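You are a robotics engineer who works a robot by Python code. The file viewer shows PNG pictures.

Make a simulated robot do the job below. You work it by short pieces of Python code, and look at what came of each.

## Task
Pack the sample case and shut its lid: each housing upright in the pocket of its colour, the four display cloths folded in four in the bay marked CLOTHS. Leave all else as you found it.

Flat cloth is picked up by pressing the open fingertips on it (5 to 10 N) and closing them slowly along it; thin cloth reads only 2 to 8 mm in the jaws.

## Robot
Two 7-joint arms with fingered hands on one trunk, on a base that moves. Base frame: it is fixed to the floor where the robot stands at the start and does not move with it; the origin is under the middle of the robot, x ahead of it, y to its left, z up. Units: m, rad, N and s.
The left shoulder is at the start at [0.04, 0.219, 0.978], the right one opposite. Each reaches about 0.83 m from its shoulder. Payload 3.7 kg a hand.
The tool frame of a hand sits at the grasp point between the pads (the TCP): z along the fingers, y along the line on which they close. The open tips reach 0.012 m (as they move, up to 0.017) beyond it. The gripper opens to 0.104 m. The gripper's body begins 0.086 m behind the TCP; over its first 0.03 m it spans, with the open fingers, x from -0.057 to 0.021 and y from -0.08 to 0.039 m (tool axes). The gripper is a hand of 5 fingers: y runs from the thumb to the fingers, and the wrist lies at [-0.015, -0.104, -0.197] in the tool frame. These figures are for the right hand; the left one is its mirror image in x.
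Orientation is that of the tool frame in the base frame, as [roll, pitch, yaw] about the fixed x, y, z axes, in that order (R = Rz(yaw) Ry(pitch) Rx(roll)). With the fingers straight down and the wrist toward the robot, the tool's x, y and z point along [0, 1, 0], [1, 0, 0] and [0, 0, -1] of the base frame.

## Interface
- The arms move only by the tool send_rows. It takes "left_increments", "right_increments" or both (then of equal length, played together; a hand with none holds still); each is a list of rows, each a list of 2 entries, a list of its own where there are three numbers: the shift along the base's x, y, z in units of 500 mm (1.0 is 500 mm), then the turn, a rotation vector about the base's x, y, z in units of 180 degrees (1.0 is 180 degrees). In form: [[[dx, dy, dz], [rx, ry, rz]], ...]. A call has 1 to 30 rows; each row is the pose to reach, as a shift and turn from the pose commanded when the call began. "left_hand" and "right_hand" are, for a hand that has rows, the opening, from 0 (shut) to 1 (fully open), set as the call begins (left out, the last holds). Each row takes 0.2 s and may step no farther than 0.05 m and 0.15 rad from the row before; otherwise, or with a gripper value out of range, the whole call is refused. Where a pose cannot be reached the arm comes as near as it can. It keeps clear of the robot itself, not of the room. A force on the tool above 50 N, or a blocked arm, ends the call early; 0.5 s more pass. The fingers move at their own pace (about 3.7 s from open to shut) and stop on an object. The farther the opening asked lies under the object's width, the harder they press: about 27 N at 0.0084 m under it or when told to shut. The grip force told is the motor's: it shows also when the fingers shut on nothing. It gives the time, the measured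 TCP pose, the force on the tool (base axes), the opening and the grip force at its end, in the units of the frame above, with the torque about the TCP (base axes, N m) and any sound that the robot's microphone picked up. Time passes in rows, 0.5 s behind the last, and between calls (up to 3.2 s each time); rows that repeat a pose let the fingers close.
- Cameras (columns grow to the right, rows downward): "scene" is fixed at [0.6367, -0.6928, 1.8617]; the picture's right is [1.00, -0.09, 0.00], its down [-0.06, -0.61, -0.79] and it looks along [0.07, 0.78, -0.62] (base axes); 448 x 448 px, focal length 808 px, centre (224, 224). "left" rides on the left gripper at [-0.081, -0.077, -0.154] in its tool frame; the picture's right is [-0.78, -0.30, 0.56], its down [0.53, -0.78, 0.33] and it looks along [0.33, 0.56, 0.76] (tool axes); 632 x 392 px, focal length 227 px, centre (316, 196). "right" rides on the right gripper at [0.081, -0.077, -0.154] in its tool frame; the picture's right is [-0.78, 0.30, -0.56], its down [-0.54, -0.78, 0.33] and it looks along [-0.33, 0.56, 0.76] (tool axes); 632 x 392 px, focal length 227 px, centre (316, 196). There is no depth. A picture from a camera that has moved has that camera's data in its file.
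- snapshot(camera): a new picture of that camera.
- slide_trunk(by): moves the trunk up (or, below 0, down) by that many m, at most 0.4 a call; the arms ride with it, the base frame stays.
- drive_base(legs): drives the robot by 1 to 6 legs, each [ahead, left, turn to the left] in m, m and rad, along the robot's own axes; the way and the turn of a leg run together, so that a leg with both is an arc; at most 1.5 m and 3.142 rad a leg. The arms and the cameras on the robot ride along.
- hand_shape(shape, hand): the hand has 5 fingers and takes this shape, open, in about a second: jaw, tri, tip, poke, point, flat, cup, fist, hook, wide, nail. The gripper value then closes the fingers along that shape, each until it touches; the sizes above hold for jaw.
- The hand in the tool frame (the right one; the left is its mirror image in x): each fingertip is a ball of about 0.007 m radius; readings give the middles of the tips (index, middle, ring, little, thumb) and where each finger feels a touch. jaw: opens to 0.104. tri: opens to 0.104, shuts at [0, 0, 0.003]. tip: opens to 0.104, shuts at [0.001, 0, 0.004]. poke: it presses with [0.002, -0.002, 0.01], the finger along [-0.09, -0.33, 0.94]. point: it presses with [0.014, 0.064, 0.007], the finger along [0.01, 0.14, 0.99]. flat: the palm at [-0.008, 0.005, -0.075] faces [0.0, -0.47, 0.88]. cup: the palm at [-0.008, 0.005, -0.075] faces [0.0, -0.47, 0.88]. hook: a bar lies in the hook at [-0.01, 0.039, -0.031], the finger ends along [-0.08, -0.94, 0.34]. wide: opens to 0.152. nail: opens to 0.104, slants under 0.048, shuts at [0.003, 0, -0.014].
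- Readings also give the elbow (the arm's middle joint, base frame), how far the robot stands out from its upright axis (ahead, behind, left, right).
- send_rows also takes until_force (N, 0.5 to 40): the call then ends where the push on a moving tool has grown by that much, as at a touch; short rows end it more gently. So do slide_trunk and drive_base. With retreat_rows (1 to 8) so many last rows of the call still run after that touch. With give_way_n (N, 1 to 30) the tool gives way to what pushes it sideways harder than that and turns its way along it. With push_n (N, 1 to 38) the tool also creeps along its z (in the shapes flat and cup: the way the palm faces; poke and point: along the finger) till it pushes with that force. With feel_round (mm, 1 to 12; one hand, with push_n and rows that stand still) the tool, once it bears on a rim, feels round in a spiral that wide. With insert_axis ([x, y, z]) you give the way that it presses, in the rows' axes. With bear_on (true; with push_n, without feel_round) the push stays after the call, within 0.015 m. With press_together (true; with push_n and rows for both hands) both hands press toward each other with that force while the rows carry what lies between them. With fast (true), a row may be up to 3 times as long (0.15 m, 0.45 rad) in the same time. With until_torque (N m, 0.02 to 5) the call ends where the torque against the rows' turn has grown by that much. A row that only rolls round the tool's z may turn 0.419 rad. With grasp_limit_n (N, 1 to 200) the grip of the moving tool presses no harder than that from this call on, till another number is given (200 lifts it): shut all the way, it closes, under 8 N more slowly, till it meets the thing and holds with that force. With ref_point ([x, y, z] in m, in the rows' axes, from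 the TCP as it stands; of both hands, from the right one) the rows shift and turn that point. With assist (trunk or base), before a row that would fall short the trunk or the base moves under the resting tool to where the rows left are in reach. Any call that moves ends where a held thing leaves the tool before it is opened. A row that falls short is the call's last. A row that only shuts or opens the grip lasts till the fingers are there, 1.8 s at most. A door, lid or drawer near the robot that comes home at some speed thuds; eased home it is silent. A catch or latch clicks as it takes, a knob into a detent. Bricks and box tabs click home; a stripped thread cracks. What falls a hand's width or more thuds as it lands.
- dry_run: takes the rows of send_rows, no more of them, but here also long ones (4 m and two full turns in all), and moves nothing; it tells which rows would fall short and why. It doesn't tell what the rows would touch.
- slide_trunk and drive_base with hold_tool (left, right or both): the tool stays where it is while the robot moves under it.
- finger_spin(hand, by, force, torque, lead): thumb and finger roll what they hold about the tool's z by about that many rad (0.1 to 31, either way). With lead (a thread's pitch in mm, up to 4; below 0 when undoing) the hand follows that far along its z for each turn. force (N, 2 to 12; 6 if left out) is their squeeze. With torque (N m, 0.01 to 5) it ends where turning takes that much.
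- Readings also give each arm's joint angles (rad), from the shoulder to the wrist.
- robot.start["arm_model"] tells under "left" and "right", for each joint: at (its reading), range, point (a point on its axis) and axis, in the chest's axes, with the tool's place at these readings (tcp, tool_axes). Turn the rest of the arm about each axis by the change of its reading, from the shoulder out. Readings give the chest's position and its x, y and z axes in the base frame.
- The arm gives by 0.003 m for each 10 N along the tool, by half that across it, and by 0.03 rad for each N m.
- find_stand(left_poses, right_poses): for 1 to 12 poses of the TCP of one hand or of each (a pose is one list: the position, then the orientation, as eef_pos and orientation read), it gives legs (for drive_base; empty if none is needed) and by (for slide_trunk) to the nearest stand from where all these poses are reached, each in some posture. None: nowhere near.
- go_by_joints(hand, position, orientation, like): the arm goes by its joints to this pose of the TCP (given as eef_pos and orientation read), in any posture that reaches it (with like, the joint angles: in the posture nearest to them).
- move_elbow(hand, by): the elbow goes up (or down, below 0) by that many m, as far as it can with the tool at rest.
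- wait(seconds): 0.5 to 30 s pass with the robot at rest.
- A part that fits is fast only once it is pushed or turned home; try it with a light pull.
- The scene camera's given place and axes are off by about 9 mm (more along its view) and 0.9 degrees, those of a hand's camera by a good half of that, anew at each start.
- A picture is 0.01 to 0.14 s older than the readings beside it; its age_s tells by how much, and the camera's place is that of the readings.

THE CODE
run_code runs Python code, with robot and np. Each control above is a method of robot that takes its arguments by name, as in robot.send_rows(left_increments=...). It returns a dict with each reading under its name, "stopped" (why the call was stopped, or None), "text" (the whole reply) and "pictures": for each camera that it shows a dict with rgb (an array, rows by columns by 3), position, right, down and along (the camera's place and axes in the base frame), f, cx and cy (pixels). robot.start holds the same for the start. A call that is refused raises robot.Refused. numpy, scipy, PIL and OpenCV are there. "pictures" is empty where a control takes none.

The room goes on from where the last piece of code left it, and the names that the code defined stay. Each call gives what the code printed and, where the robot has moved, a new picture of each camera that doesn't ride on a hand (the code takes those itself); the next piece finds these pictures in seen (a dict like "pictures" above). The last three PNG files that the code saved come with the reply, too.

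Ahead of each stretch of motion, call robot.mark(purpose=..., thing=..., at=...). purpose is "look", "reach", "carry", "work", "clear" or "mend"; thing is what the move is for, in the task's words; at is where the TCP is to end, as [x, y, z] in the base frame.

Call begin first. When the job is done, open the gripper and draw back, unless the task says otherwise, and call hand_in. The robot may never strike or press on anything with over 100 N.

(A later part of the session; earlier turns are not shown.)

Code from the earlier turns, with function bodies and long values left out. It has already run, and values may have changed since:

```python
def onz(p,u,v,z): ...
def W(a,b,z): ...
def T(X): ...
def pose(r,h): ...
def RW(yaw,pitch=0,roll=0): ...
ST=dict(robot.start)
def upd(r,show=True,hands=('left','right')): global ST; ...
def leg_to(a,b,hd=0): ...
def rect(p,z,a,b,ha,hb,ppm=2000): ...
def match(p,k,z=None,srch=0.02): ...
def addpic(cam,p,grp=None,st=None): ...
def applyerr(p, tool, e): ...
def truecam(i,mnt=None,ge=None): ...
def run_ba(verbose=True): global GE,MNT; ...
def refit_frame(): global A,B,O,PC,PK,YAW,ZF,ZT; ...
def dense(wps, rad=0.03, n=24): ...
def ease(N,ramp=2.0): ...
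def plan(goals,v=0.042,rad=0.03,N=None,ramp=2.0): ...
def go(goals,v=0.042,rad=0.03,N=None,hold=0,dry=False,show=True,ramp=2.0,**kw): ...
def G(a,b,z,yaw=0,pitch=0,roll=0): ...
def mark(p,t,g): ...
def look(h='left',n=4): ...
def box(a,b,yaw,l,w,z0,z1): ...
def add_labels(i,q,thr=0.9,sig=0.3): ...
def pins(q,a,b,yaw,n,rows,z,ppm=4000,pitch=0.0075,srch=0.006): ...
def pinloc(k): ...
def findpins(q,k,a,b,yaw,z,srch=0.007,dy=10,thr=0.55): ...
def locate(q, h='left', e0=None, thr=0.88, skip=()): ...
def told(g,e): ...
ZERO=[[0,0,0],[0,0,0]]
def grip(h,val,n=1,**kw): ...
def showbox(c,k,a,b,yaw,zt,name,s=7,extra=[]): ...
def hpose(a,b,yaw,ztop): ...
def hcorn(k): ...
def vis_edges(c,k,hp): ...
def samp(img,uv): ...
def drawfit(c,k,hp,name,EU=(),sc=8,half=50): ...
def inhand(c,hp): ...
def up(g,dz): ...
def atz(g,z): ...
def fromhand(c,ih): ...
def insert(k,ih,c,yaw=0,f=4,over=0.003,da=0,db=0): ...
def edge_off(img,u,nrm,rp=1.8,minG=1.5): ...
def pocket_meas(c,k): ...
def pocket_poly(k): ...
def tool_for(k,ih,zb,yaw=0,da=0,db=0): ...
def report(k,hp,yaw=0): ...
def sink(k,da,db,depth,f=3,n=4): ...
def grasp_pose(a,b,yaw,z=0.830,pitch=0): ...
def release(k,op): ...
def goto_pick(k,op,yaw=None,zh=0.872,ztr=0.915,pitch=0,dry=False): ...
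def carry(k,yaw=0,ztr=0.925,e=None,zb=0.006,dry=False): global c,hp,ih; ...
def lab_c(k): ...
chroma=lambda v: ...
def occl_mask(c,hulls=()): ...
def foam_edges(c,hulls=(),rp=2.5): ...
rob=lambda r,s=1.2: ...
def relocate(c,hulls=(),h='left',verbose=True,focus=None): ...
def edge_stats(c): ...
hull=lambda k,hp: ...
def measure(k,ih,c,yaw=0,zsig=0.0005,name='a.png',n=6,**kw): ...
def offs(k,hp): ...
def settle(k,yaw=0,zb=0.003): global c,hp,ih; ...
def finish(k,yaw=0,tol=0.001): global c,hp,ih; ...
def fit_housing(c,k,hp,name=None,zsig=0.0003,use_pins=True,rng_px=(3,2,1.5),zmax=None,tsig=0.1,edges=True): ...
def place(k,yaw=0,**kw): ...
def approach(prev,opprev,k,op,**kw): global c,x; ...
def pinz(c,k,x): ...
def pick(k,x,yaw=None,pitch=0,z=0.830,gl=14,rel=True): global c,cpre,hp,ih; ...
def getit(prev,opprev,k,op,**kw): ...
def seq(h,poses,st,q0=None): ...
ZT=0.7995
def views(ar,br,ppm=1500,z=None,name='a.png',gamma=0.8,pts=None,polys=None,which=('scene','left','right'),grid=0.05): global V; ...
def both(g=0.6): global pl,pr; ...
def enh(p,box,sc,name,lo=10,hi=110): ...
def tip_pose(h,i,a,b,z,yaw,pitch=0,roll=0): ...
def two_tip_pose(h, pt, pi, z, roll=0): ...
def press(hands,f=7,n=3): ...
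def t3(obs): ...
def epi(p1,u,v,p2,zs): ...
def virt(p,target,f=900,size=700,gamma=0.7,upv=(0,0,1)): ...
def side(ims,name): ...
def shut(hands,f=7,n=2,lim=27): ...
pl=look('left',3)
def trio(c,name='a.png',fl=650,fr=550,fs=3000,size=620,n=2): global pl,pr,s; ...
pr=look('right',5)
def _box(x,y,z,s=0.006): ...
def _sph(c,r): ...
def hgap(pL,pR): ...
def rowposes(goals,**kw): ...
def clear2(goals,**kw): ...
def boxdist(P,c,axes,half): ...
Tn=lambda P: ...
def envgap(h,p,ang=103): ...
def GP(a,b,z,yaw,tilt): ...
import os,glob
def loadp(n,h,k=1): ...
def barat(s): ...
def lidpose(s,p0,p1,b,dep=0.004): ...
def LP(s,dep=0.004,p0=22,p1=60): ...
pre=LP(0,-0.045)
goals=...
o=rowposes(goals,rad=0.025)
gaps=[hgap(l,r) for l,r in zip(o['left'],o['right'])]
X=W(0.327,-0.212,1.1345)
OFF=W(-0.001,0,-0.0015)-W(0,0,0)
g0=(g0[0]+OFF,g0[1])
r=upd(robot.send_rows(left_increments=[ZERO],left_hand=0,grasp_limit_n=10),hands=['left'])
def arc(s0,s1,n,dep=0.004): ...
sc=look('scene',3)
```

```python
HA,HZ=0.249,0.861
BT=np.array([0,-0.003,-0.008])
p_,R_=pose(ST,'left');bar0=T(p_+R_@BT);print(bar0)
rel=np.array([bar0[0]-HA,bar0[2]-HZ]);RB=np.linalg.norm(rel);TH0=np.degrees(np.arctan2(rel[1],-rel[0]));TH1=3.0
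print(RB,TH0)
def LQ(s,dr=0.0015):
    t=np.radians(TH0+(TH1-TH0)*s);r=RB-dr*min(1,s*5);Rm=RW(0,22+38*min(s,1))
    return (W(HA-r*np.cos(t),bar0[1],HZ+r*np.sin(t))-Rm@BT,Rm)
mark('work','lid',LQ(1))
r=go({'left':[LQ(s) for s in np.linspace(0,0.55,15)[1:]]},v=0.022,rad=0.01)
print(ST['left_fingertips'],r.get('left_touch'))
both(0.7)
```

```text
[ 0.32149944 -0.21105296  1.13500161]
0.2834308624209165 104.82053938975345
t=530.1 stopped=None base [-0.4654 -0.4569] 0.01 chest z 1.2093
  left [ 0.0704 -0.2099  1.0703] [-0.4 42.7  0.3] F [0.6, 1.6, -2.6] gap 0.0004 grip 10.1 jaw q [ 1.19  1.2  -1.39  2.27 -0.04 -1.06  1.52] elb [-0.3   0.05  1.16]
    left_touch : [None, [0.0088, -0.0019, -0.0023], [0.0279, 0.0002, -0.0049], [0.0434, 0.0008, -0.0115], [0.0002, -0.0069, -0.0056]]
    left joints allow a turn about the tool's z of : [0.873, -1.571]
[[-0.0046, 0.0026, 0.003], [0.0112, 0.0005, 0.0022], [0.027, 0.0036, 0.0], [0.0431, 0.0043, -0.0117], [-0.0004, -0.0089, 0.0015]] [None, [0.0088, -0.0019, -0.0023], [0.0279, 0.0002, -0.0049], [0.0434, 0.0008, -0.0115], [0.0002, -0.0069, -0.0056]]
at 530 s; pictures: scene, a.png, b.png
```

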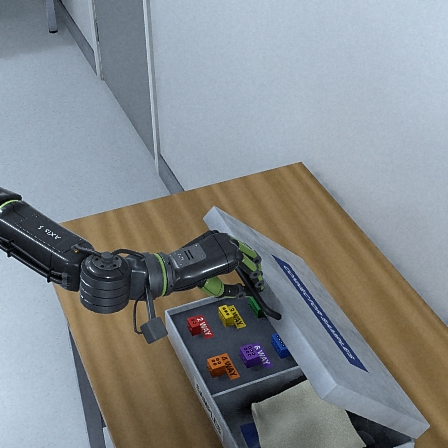

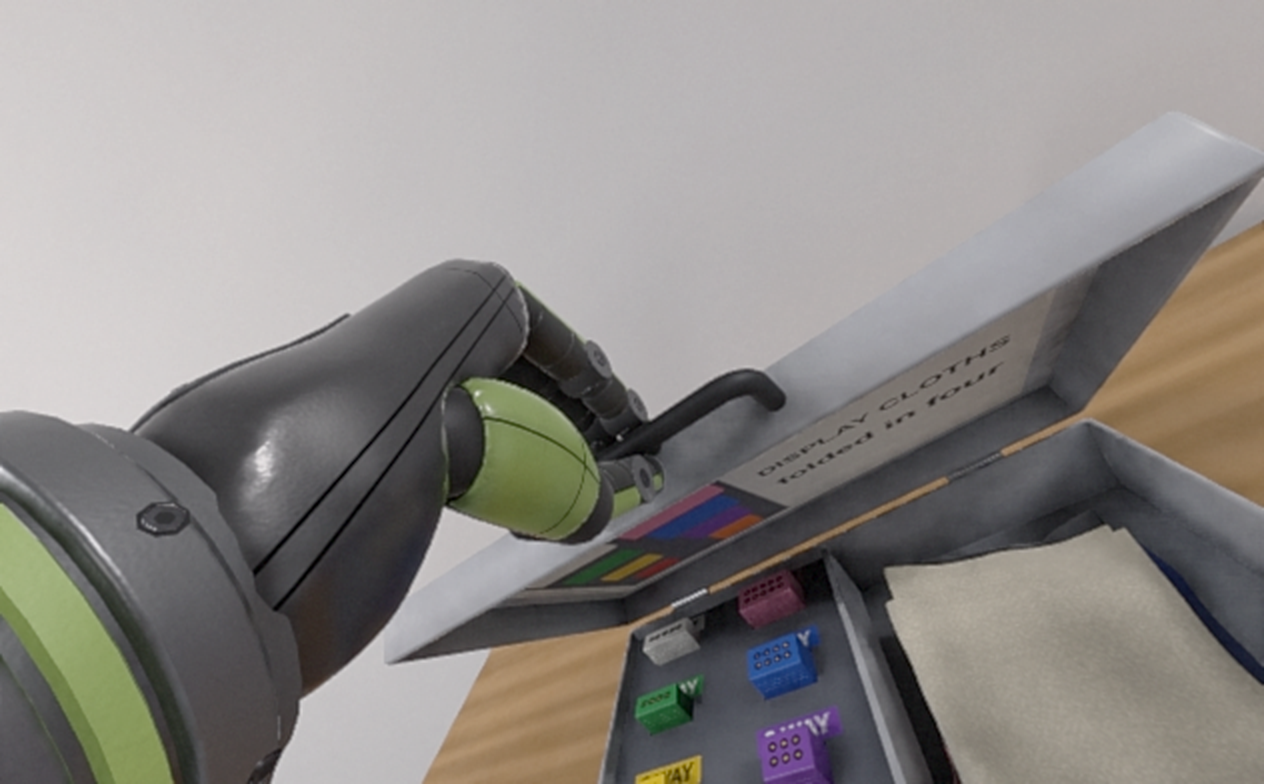

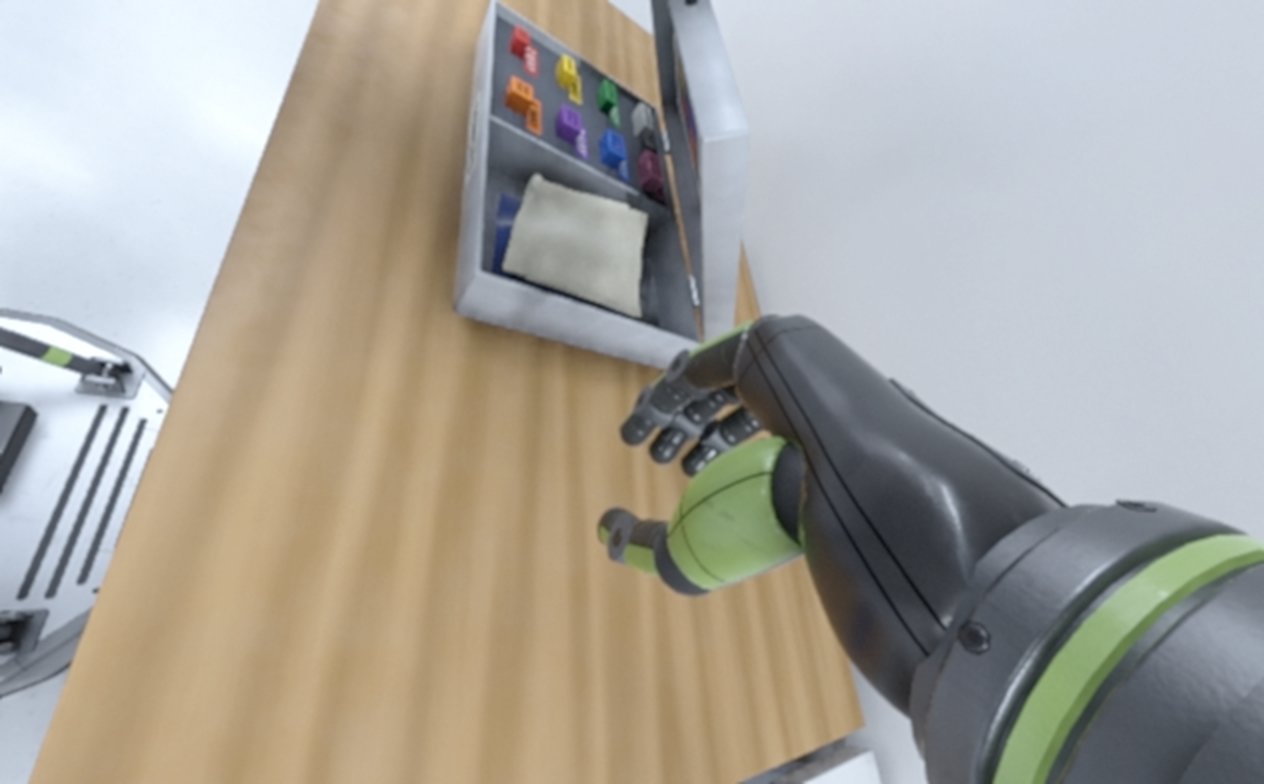

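```python
r=go({'left':[LQ(s,0.003) for s in np.linspace(0.55,0.96,12)[1:]]},v=0.02,rad=0.01)
print(ST['left_fingertips'],r.get('left_touch'))
both(0.7)
```

```text
t=533.0 stopped=None base [-0.4654 -0.4569] 0.01 chest z 1.211
  left [-0.0207 -0.2117  0.8947] [ 0.6 58.9 -0.4] F [0.5, 2.7, -2.3] gap 0.0 grip 9.6 jaw q [ 0.62  1.07 -1.66  2.03 -1.18 -1.37  2.15] elb [-0.33  0.03  1.07]
    left_touch : [None, None, [0.0275, 0.0003, -0.0079], [0.0439, 0.0017, -0.0125], [0.0, -0.0058, -0.0062]]
    left joints allow a turn about the tool's z of : [1.571, -3.142]
[[-0.0054, 0.0017, 0.0034], [0.0106, -0.0014, 0.002], [0.0271, 0.0013, -0.0012], [0.0443, 0.0062, -0.0125], [0.0007, -0.0083, 0.0021]] [None, None, [0.0275, 0.0003, -0.0079], [0.0439, 0.0017, -0.0125], [0.0, -0.0058, -0.0062]]
at 533 s; pictures: scene, a.png, b.png
```

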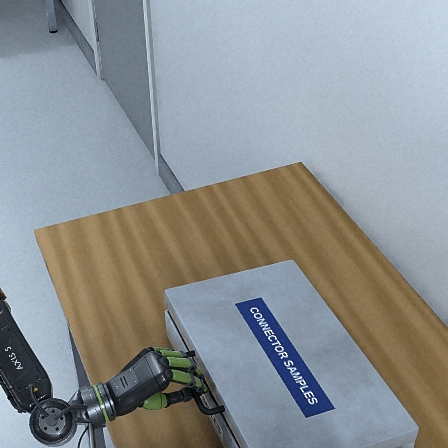

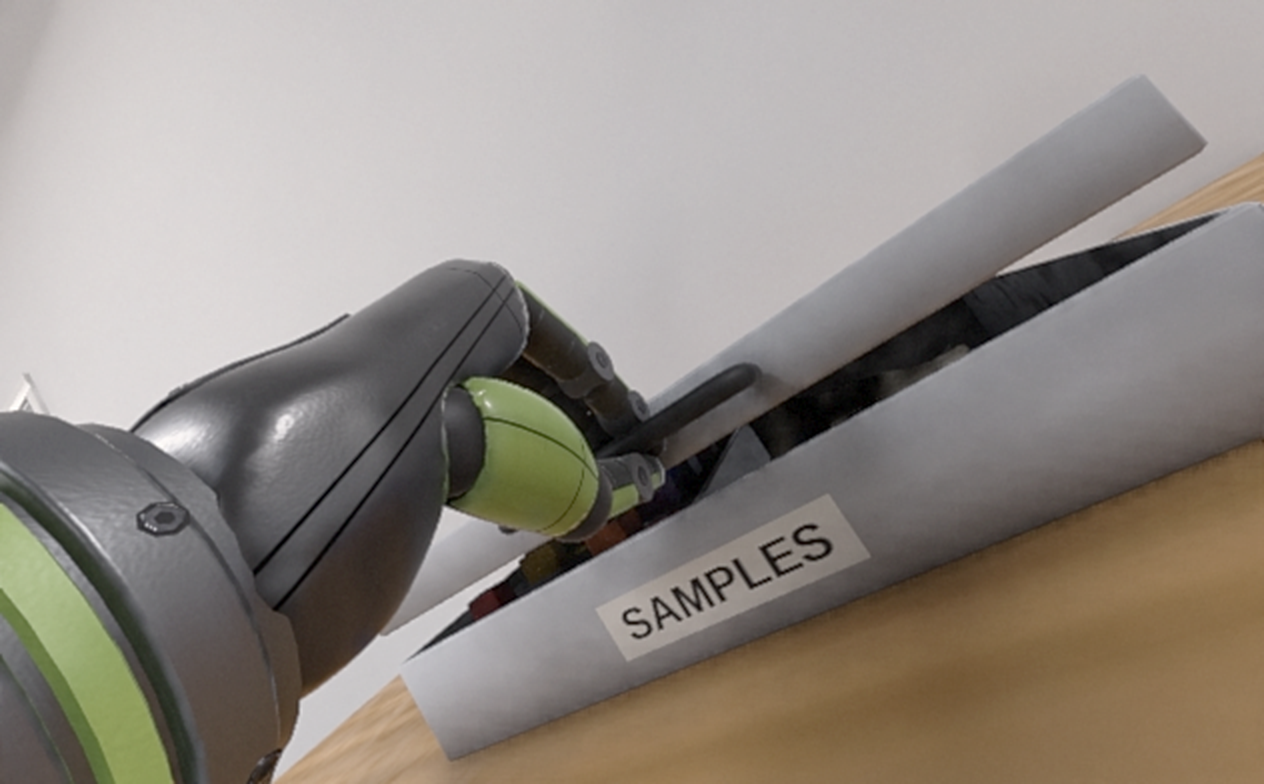

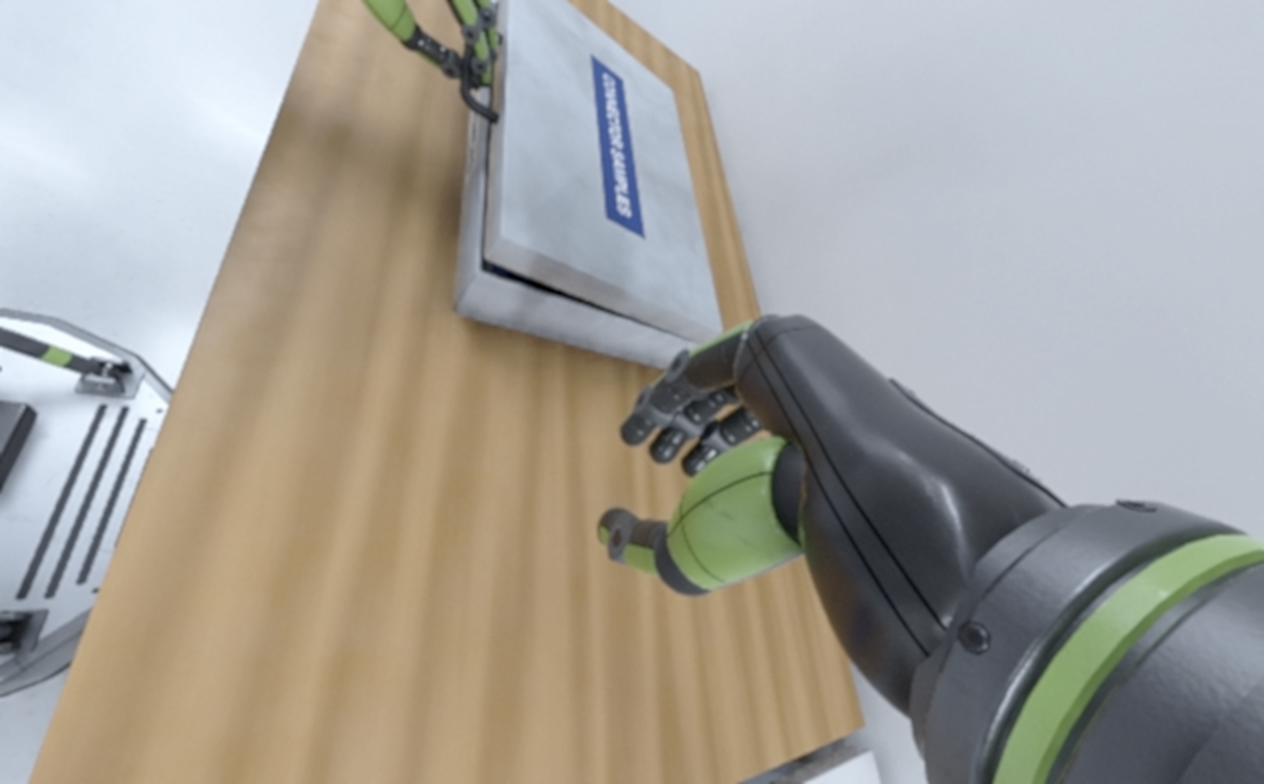

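```python
bar0[1]+=0.001
r=go({'left':[LQ(s,0.0025) for s in (0.98,1.0,1.03)]},v=0.004,rad=0.004,ramp=1.0,until_force=6)
print(ST['left_fingertips'],r.get('left_touch'));print(r['text'][-500:])
both(0.7)
```

```text
t=535.2 stopped=stopped in row 9 (left hand): the force on the tool changed by as much as was asked; the commanded pose now lies on the row's line, as far along as the tool got base [-0.4655 -0.4569] 0.01 chest z 1.211
  left [-0.0227 -0.2114  0.8728] [-1.1 60.2  0.8] F [2.8, -0.1, -1.8] gap 0.0 grip 10.0 jaw q [ 0.58  1.03 -1.67  1.94 -1.25 -1.38  2.2 ] elb [-0.33  0.02  1.06]
    left_touch : [None, None, [0.028, 0.0007, -0.0085], [0.0439, 0.0019, -0.0125], [-0.0006, -0.0045, -0.0037]]
    left joints allow a turn about the tool's z of : [1.571, -3.316]
    stopped in row 9 (left hand) : the force on the tool changed by as much as was asked; the commanded pose now lies on the row's line, as far along as the tool got
[[-0.0064, 0.0026, 0.003], [0.0117, -0.0005, 0.0035], [0.0271, 0.0013, -0.0012], [0.0443, 0.0056, -0.011], [-0.0003, -0.0066, 0.0022]] [None, None, [0.028, 0.0007, -0.0085], [0.0439, 0.0019, -0.0125], [-0.0006, -0.0045, -0.0037]]
0.6132, 1.193]
left joints allow a turn about the tool's z of: [1.571, -3.316]
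trunk travel left (down, up): [-0.449, 0.023]
robot x, y, heading: [0.3219, -0.2399, 0.303]
stands out: [0.56, 0.31, 0.55, 0.53]
chest position: [0.3222, -0.2388, 1.211]
chest axes: [[0.9544, 0.2985, -0.0025], [-0.2985, 0.9544, -0.0002], [0.0023, 0.0009, 1.0]]
stopped in row 9 (left hand): the force on the tool changed by as much as was asked; the commanded pose now lies on the row's line, as far along as the tool got
at 535 s; pictures: scene, a.png, b.png
```

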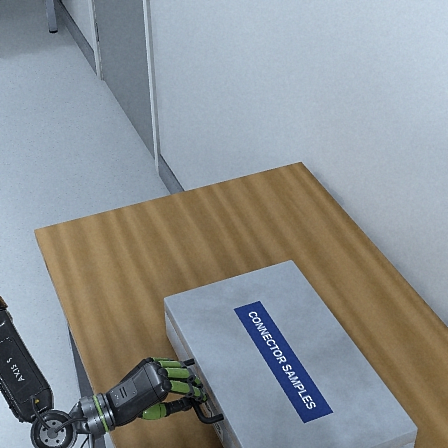

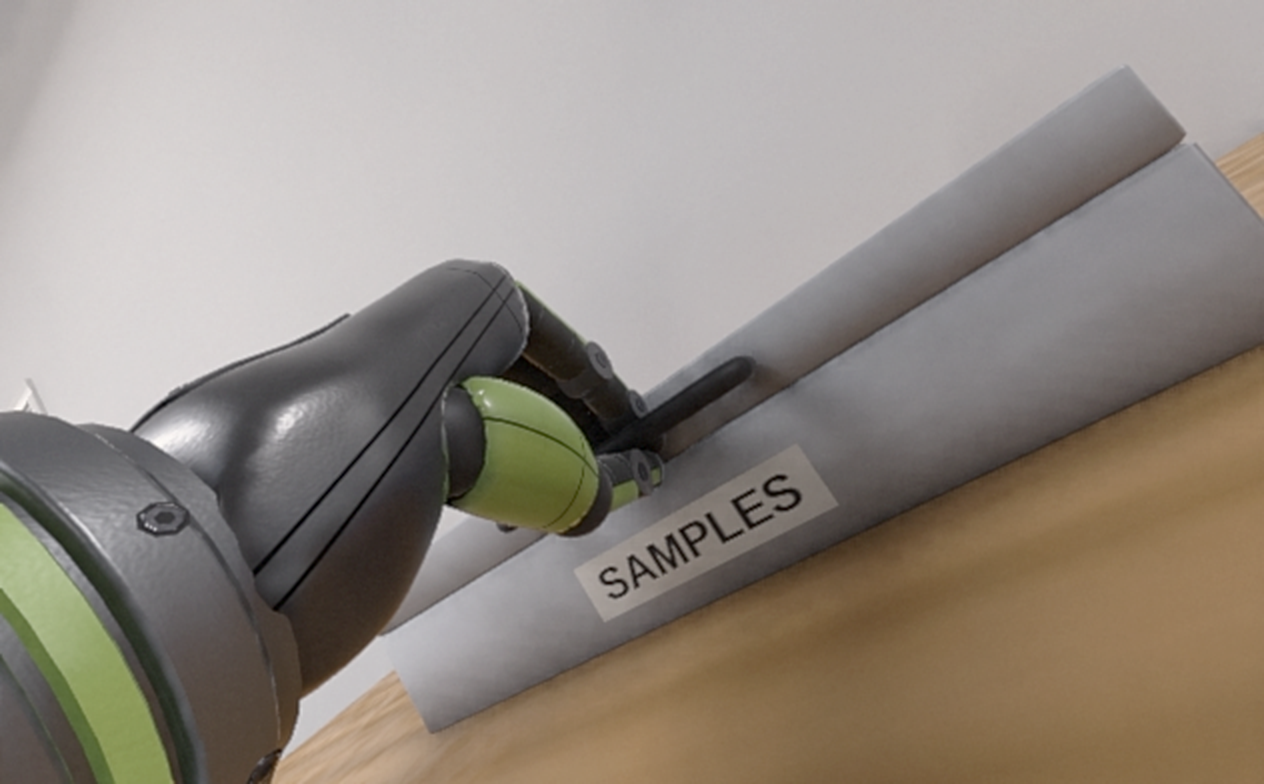

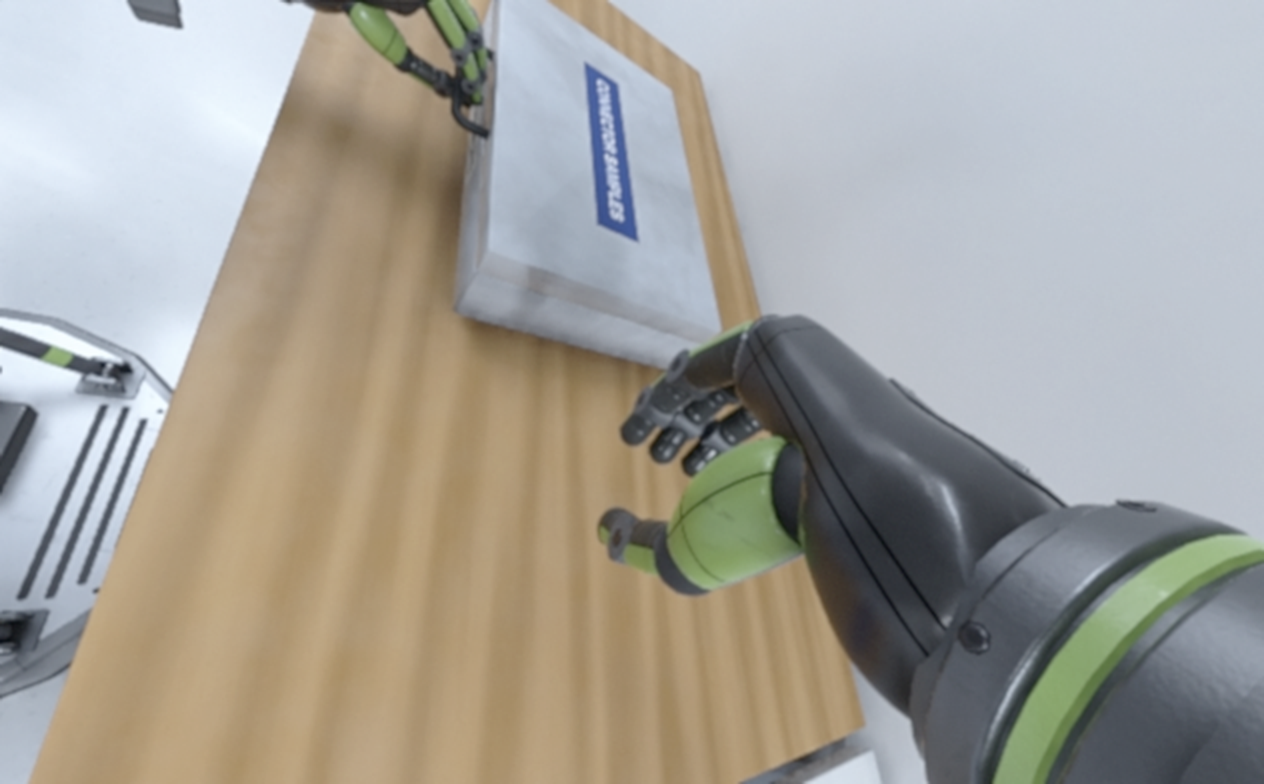

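```python
p_,R_=pose(ST,'left');zt=R_[:,2]
gend=G(-0.10,-0.19,0.975,0,42)
rows=plan({'left':[(p_-0.045*zt,R_),gend]},v=0.025,rad=0.02,ramp=4.0)['left_increments']
rows=[ZERO,ZERO,[(-0.001*zt/0.5).tolist(),[0,0,0]]]+rows
print([round(np.linalg.norm(r_[0])*0.5,4) for r_ in rows])
d=robot.dry_run(left_increments=rows);print(d['text'][:200])
assert 'every row is in reach' in d['text']
mark('clear','lid handle',gend)
r=upd(robot.send_rows(left_increments=rows,left_hand=0.5,grasp_limit_n=200))
both(0.7)
```

```text
[np.float64(0.0), np.float64(0.0), np.float64(0.001), np.float64(0.0031), np.float64(0.0122), np.float64(0.0276), np.float64(0.0487), np.float64(0.0688), np.float64(0.0887), np.float64(0.1066), np.float64(0.1195), np.float64(0.1273), np.float64(0.1299)]
left hand would fall short: row 11, 12, 13 (row 11: joint 4 at its end (1 is at the shoulder); short by 0.007 m and 0.017 rad; the last pose is in reach with the trunk moved by -0.35 m; with assist th
Traceback (most recent call last):
  File "code195", line 7, in <module>
    assert 'every row is in reach' in d['text']
           ^^^^^^^^^^^^^^^^^^^^^^^^^^^^^^^^^^^^
AssertionError
at 535 s; pictures: scene
```

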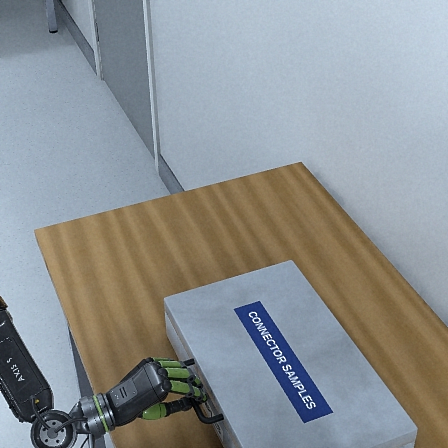

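```python
gend=G(-0.11,-0.16,0.925,-8,54)
rows=plan({'left':[(p_-0.045*zt,R_),gend]},v=0.022,rad=0.02,ramp=4.0)['left_increments']
rows=[ZERO,ZERO,[(-0.001*zt/0.5).tolist(),[0,0,0]]]+rows
d=robot.dry_run(left_increments=rows);print(d['text'][:200])
assert 'every row is in reach' in d['text']
mark('clear','lid handle',gend)
r=upd(robot.send_rows(left_increments=rows,left_hand=0.6,grasp_limit_n=200))
both(0.7)
```

```text
every row is in reach
left fingertips at the last pose, as now bent (base frame): [[0.577, 0.145, 0.924], [0.573, 0.161, 0.922], [0.567, 0.178, 0.925], [0.559, 0.193, 0.935], [0.57, 0.15, 0.917]]
t=539.6 stopped=None base [-0.4655 -0.4569] 0.01 chest z 1.2111
  left [-0.1099 -0.1596  0.9233] [-6.5 53.9 -1.2] F [-0.2, 0.0, -0.5] gap 0.062 grip 0.1 jaw q [ 0.51  1.46 -1.72  2.25 -1.4  -1.24  2.37] elb [-0.4   0.08  1.16]
  right [ 0.0303 -0.6096  0.9995] [65.2  4.9  0. ] F [-0.1, 0.1, -0.2] gap 0.0282 grip 0.1 jaw q [ 1.47  0.95 -1.51  1.75  1.8  -0.88 -0.45] elb [-0.23 -0.92  1.19]
    left joints allow a turn about the tool's z of : [1.571, -1.571]
    heard : thud
at 540 s; pictures: scene, a.png, b.png
```

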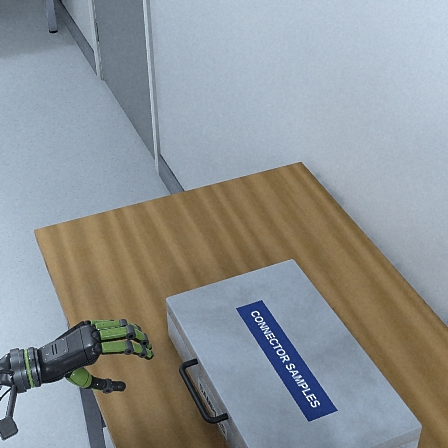

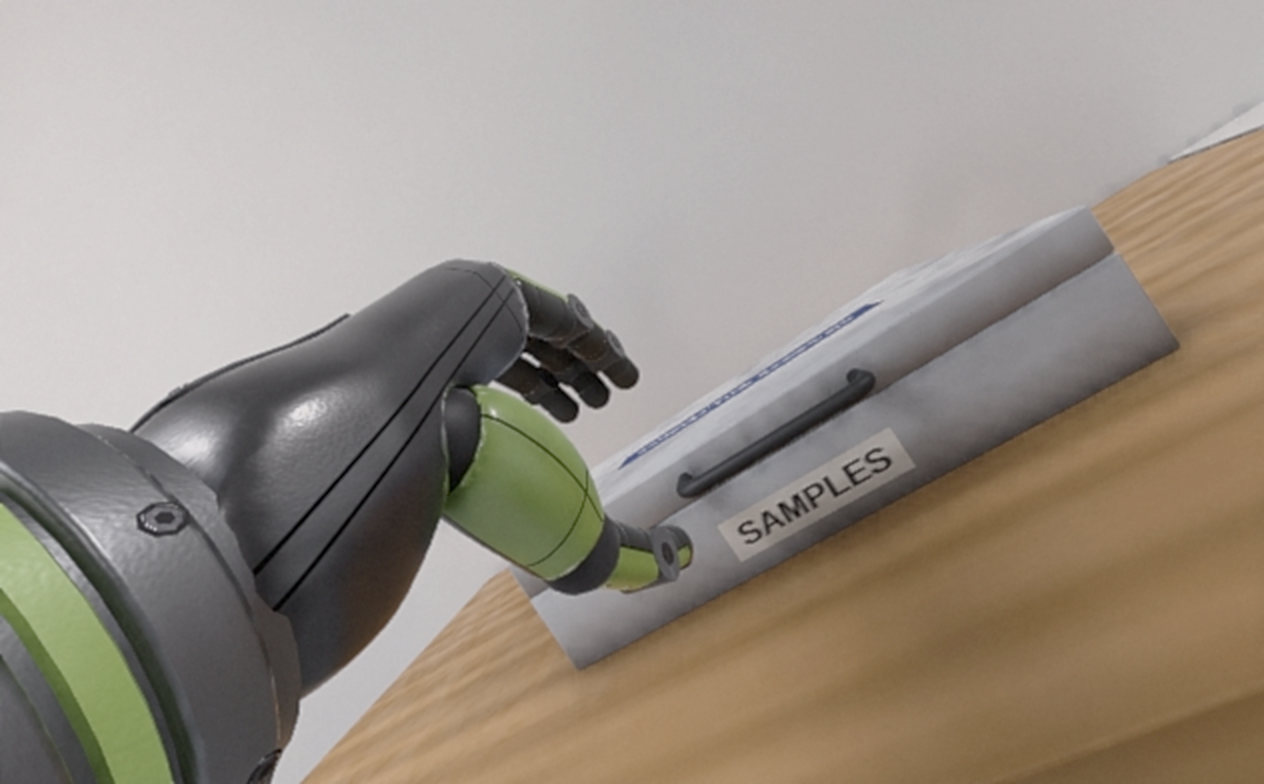

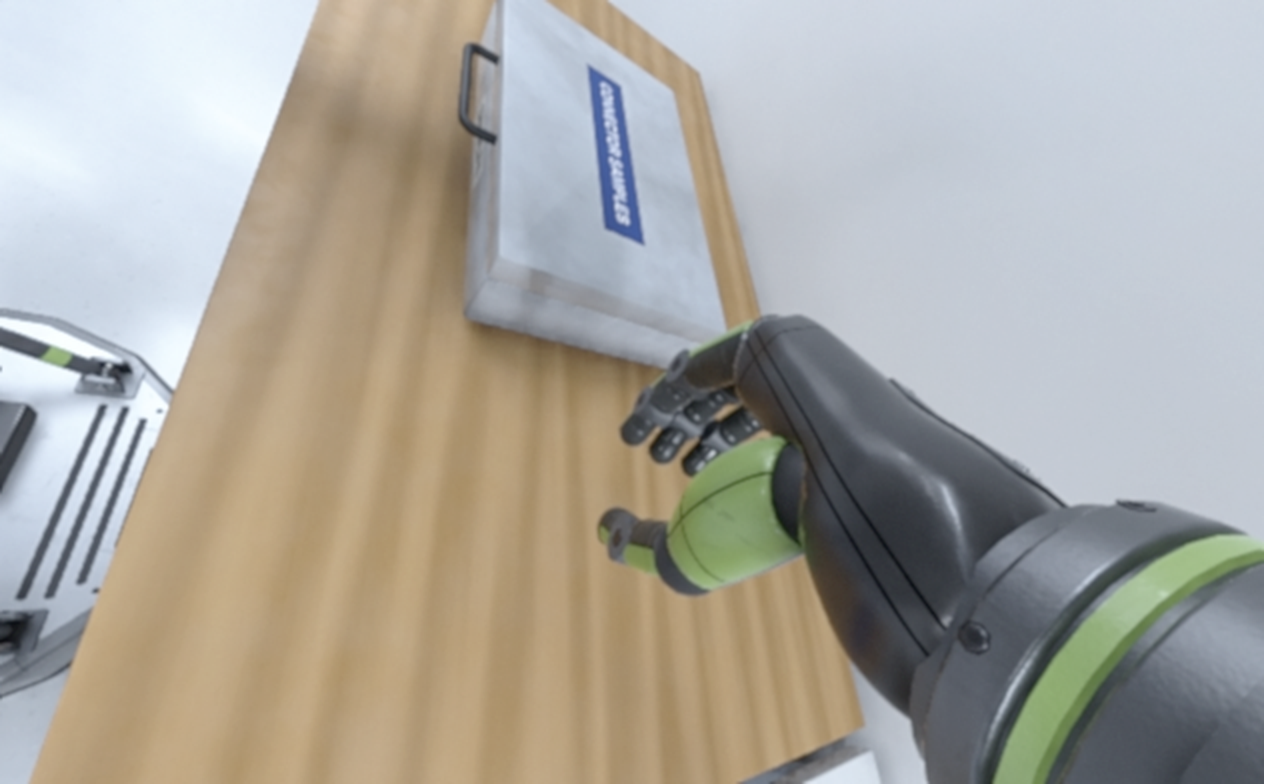

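```python
print(r['text'][-300:])
rs=sorted([int(os.path.basename(f).split('_')[0]) for f in glob.glob('pics/*_right.png')]);print(rs[-9:])
pb=loadp(rs[-6],'right',3)
for nm,p,uv in(('before',pb,(457,311)),('after',pr,(466,317))):
    print(nm,'front right foot',T(onz(p,uv[0]/2,uv[1]/2,ZT)).round(4))
sc=look('scene',4)
for nm,uv in(('before',(164.5,297.5)),('after',(166.5,297.5))): print(nm,'front left top',T(onz(sc,uv[0],uv[1],0.89)).round(4))
side([virt(pl,W(0.005,-0.30,0.86),1300,620,0.8),virt(pr,W(0.08,-0.41,0.86),900,620,0.8),virt(sc,W(0.12,-0.2,0.88),1800,620,0.8)],'a.png')
```

```text
ool's z of: [1.571, -1.571]
trunk travel left (down, up): [-0.449, 0.023]
robot x, y, heading: [0.3219, -0.2399, 0.303]
stands out: [0.56, 0.31, 0.6, 0.53]
chest position: [0.3209, -0.2387, 1.2111]
chest axes: [[0.9544, 0.2986, -0.0014], [-0.2986, 0.9544, -0.0005], [0.0012, 0.0009, 1.0]]
heard: thud
[1793, 1794, 1795, 1801, 1802, 1803, 1812, 1813, 1814]
before front right foot [ 0.0016 -0.4065  0.7995]
after front right foot [ 0.0097 -0.4098  0.7995]
before front left top [-0.0013  0.0013  0.89  ]
after front left top [ 1.9e-03 -1.0e-04  8.9e-01]
at 540 s; pictures: a.png
```

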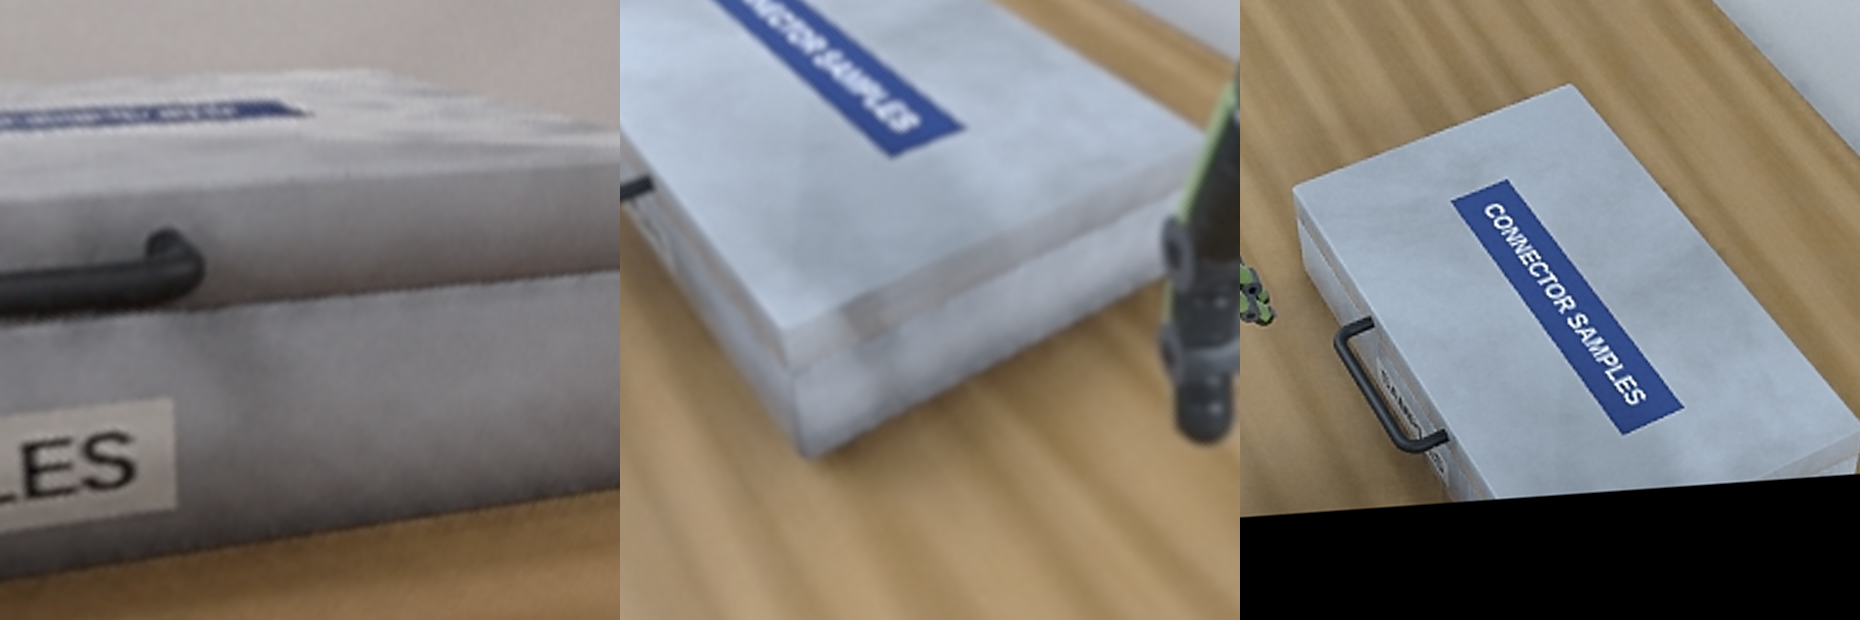

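```python
gl=G(-0.15,-0.09,0.925,-15,50);gr=G(-0.05,-0.68,0.99,55,5)
d=go({'left':[gl],'right':[gr]},v=0.02,dry=True)
assert 'every row is in reach' in d['text']
mark('clear','sample case',gl)
go({'left':[gl],'right':[gr]},v=0.02,left_hand=0.85,right_hand=0.85)
both(0.7)
```

```text
8 rows: every row is in reach
left fingertips at the last pose, as now bent (base frame): [[0.542, 0.2, 0.953], [0.541, 0.217, 0.953], [0.537, 0.232, 0.955], [0.529, 0.248, 0.965], [0.49, 0.204, 0.894]]
right fingertips at the last pose, as now bent (base frame): [[0.786, -0.307, 0.988], [0.802, -0.313, 0.988], [0.818, -0.317, 0.992], [0.833, -0.322, 1.004], [0.778, -0.35, 0.985]]
t=541.8 stopped=None base [-0.4655 -0.4569] 0.01 chest z 1.2112
  left [-0.1508 -0.09    0.9251] [-15.1  49.8   0. ] F [-0.1, -0.4, -0.2] gap 0.0891 grip 0.0 jaw q [ 0.46  1.72 -1.73  2.13 -1.7  -1.13  2.79] elb [-0.44  0.08  1.24]
  right [-0.0506 -0.6803  0.9903] [55.1  4.9  0.1] F [0.2, 0.0, -0.1] gap 0.0902 grip 0.1 jaw q [ 1.42  1.32 -1.52  2.09  1.67 -0.79 -0.27] elb [-0.33 -0.98  1.2 ]
    left joints allow a turn about the tool's z of : [3.491, -1.047]
    right joints allow a turn about the tool's z of : [2.618, -3.142]
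at 542 s; pictures: scene, a.png, b.png
```

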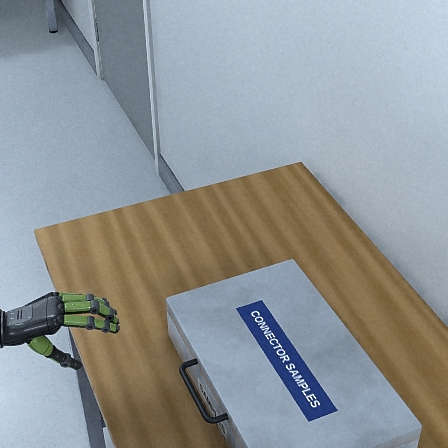

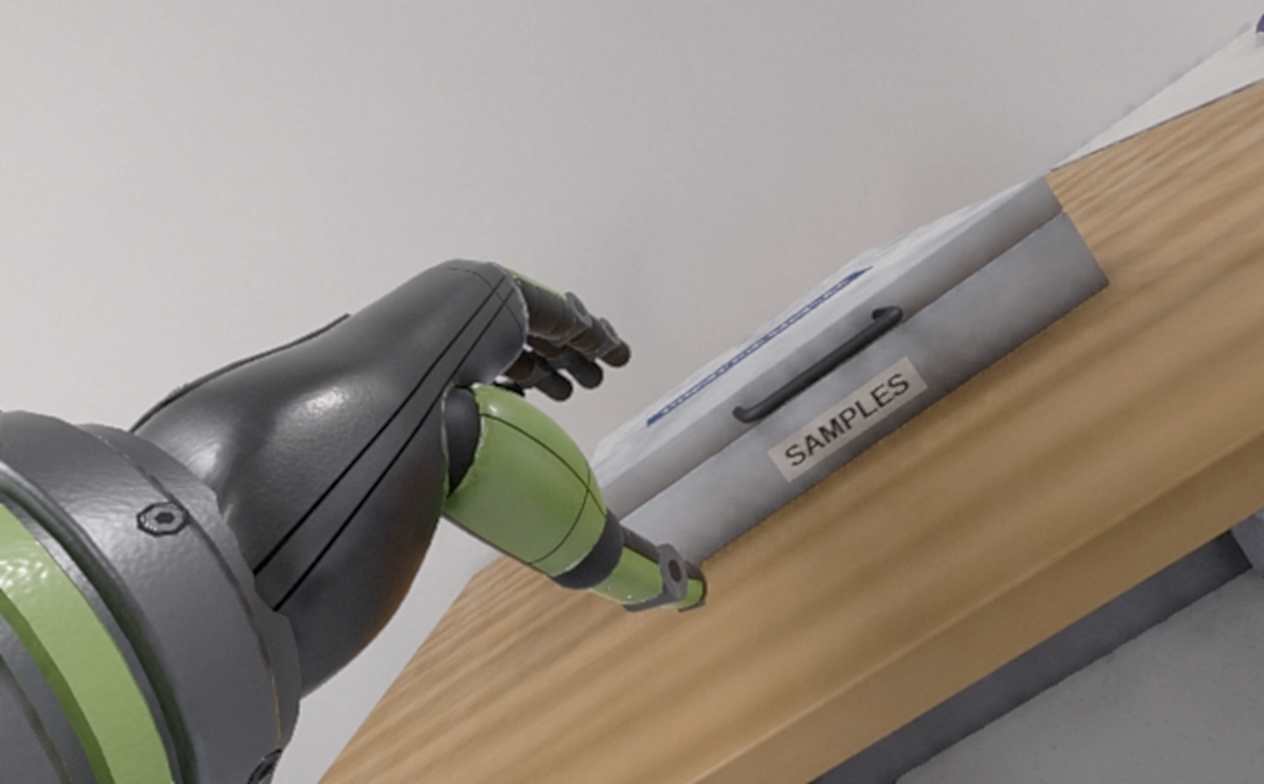

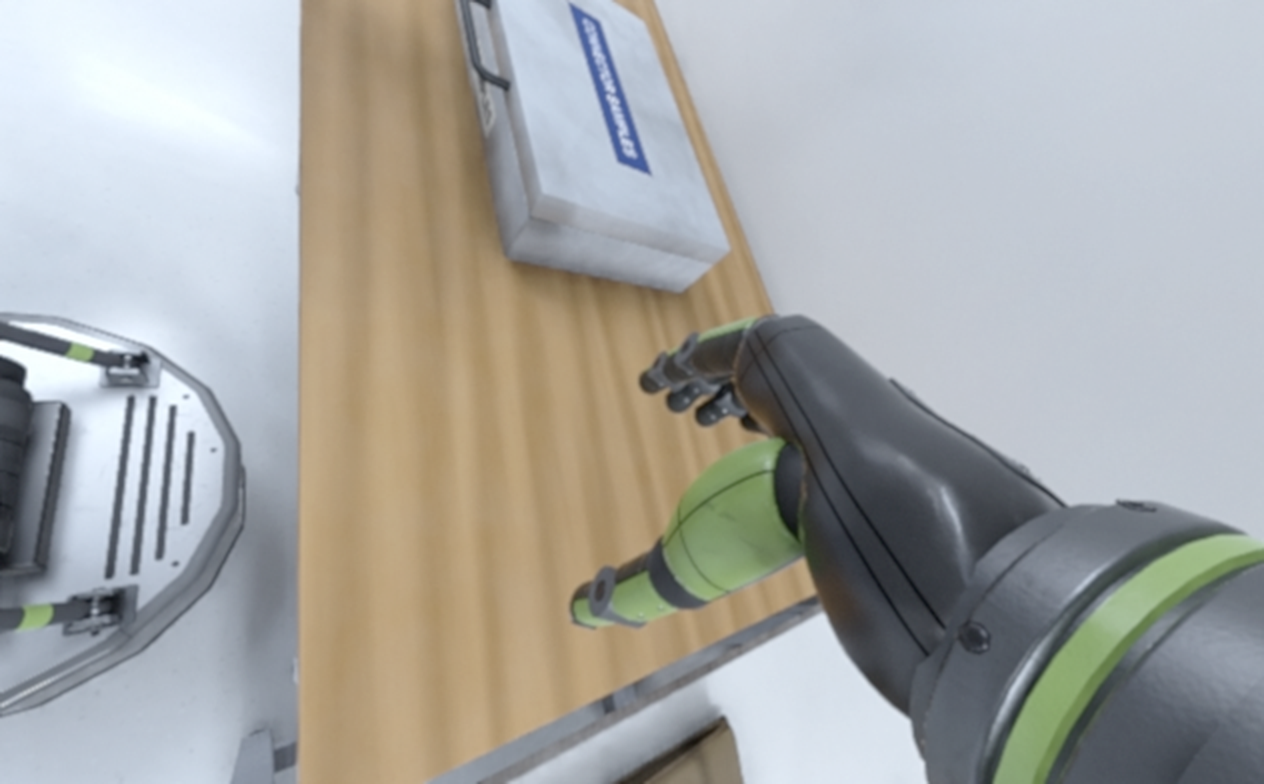

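Request:
hand_in()

```text
Handed in.
```

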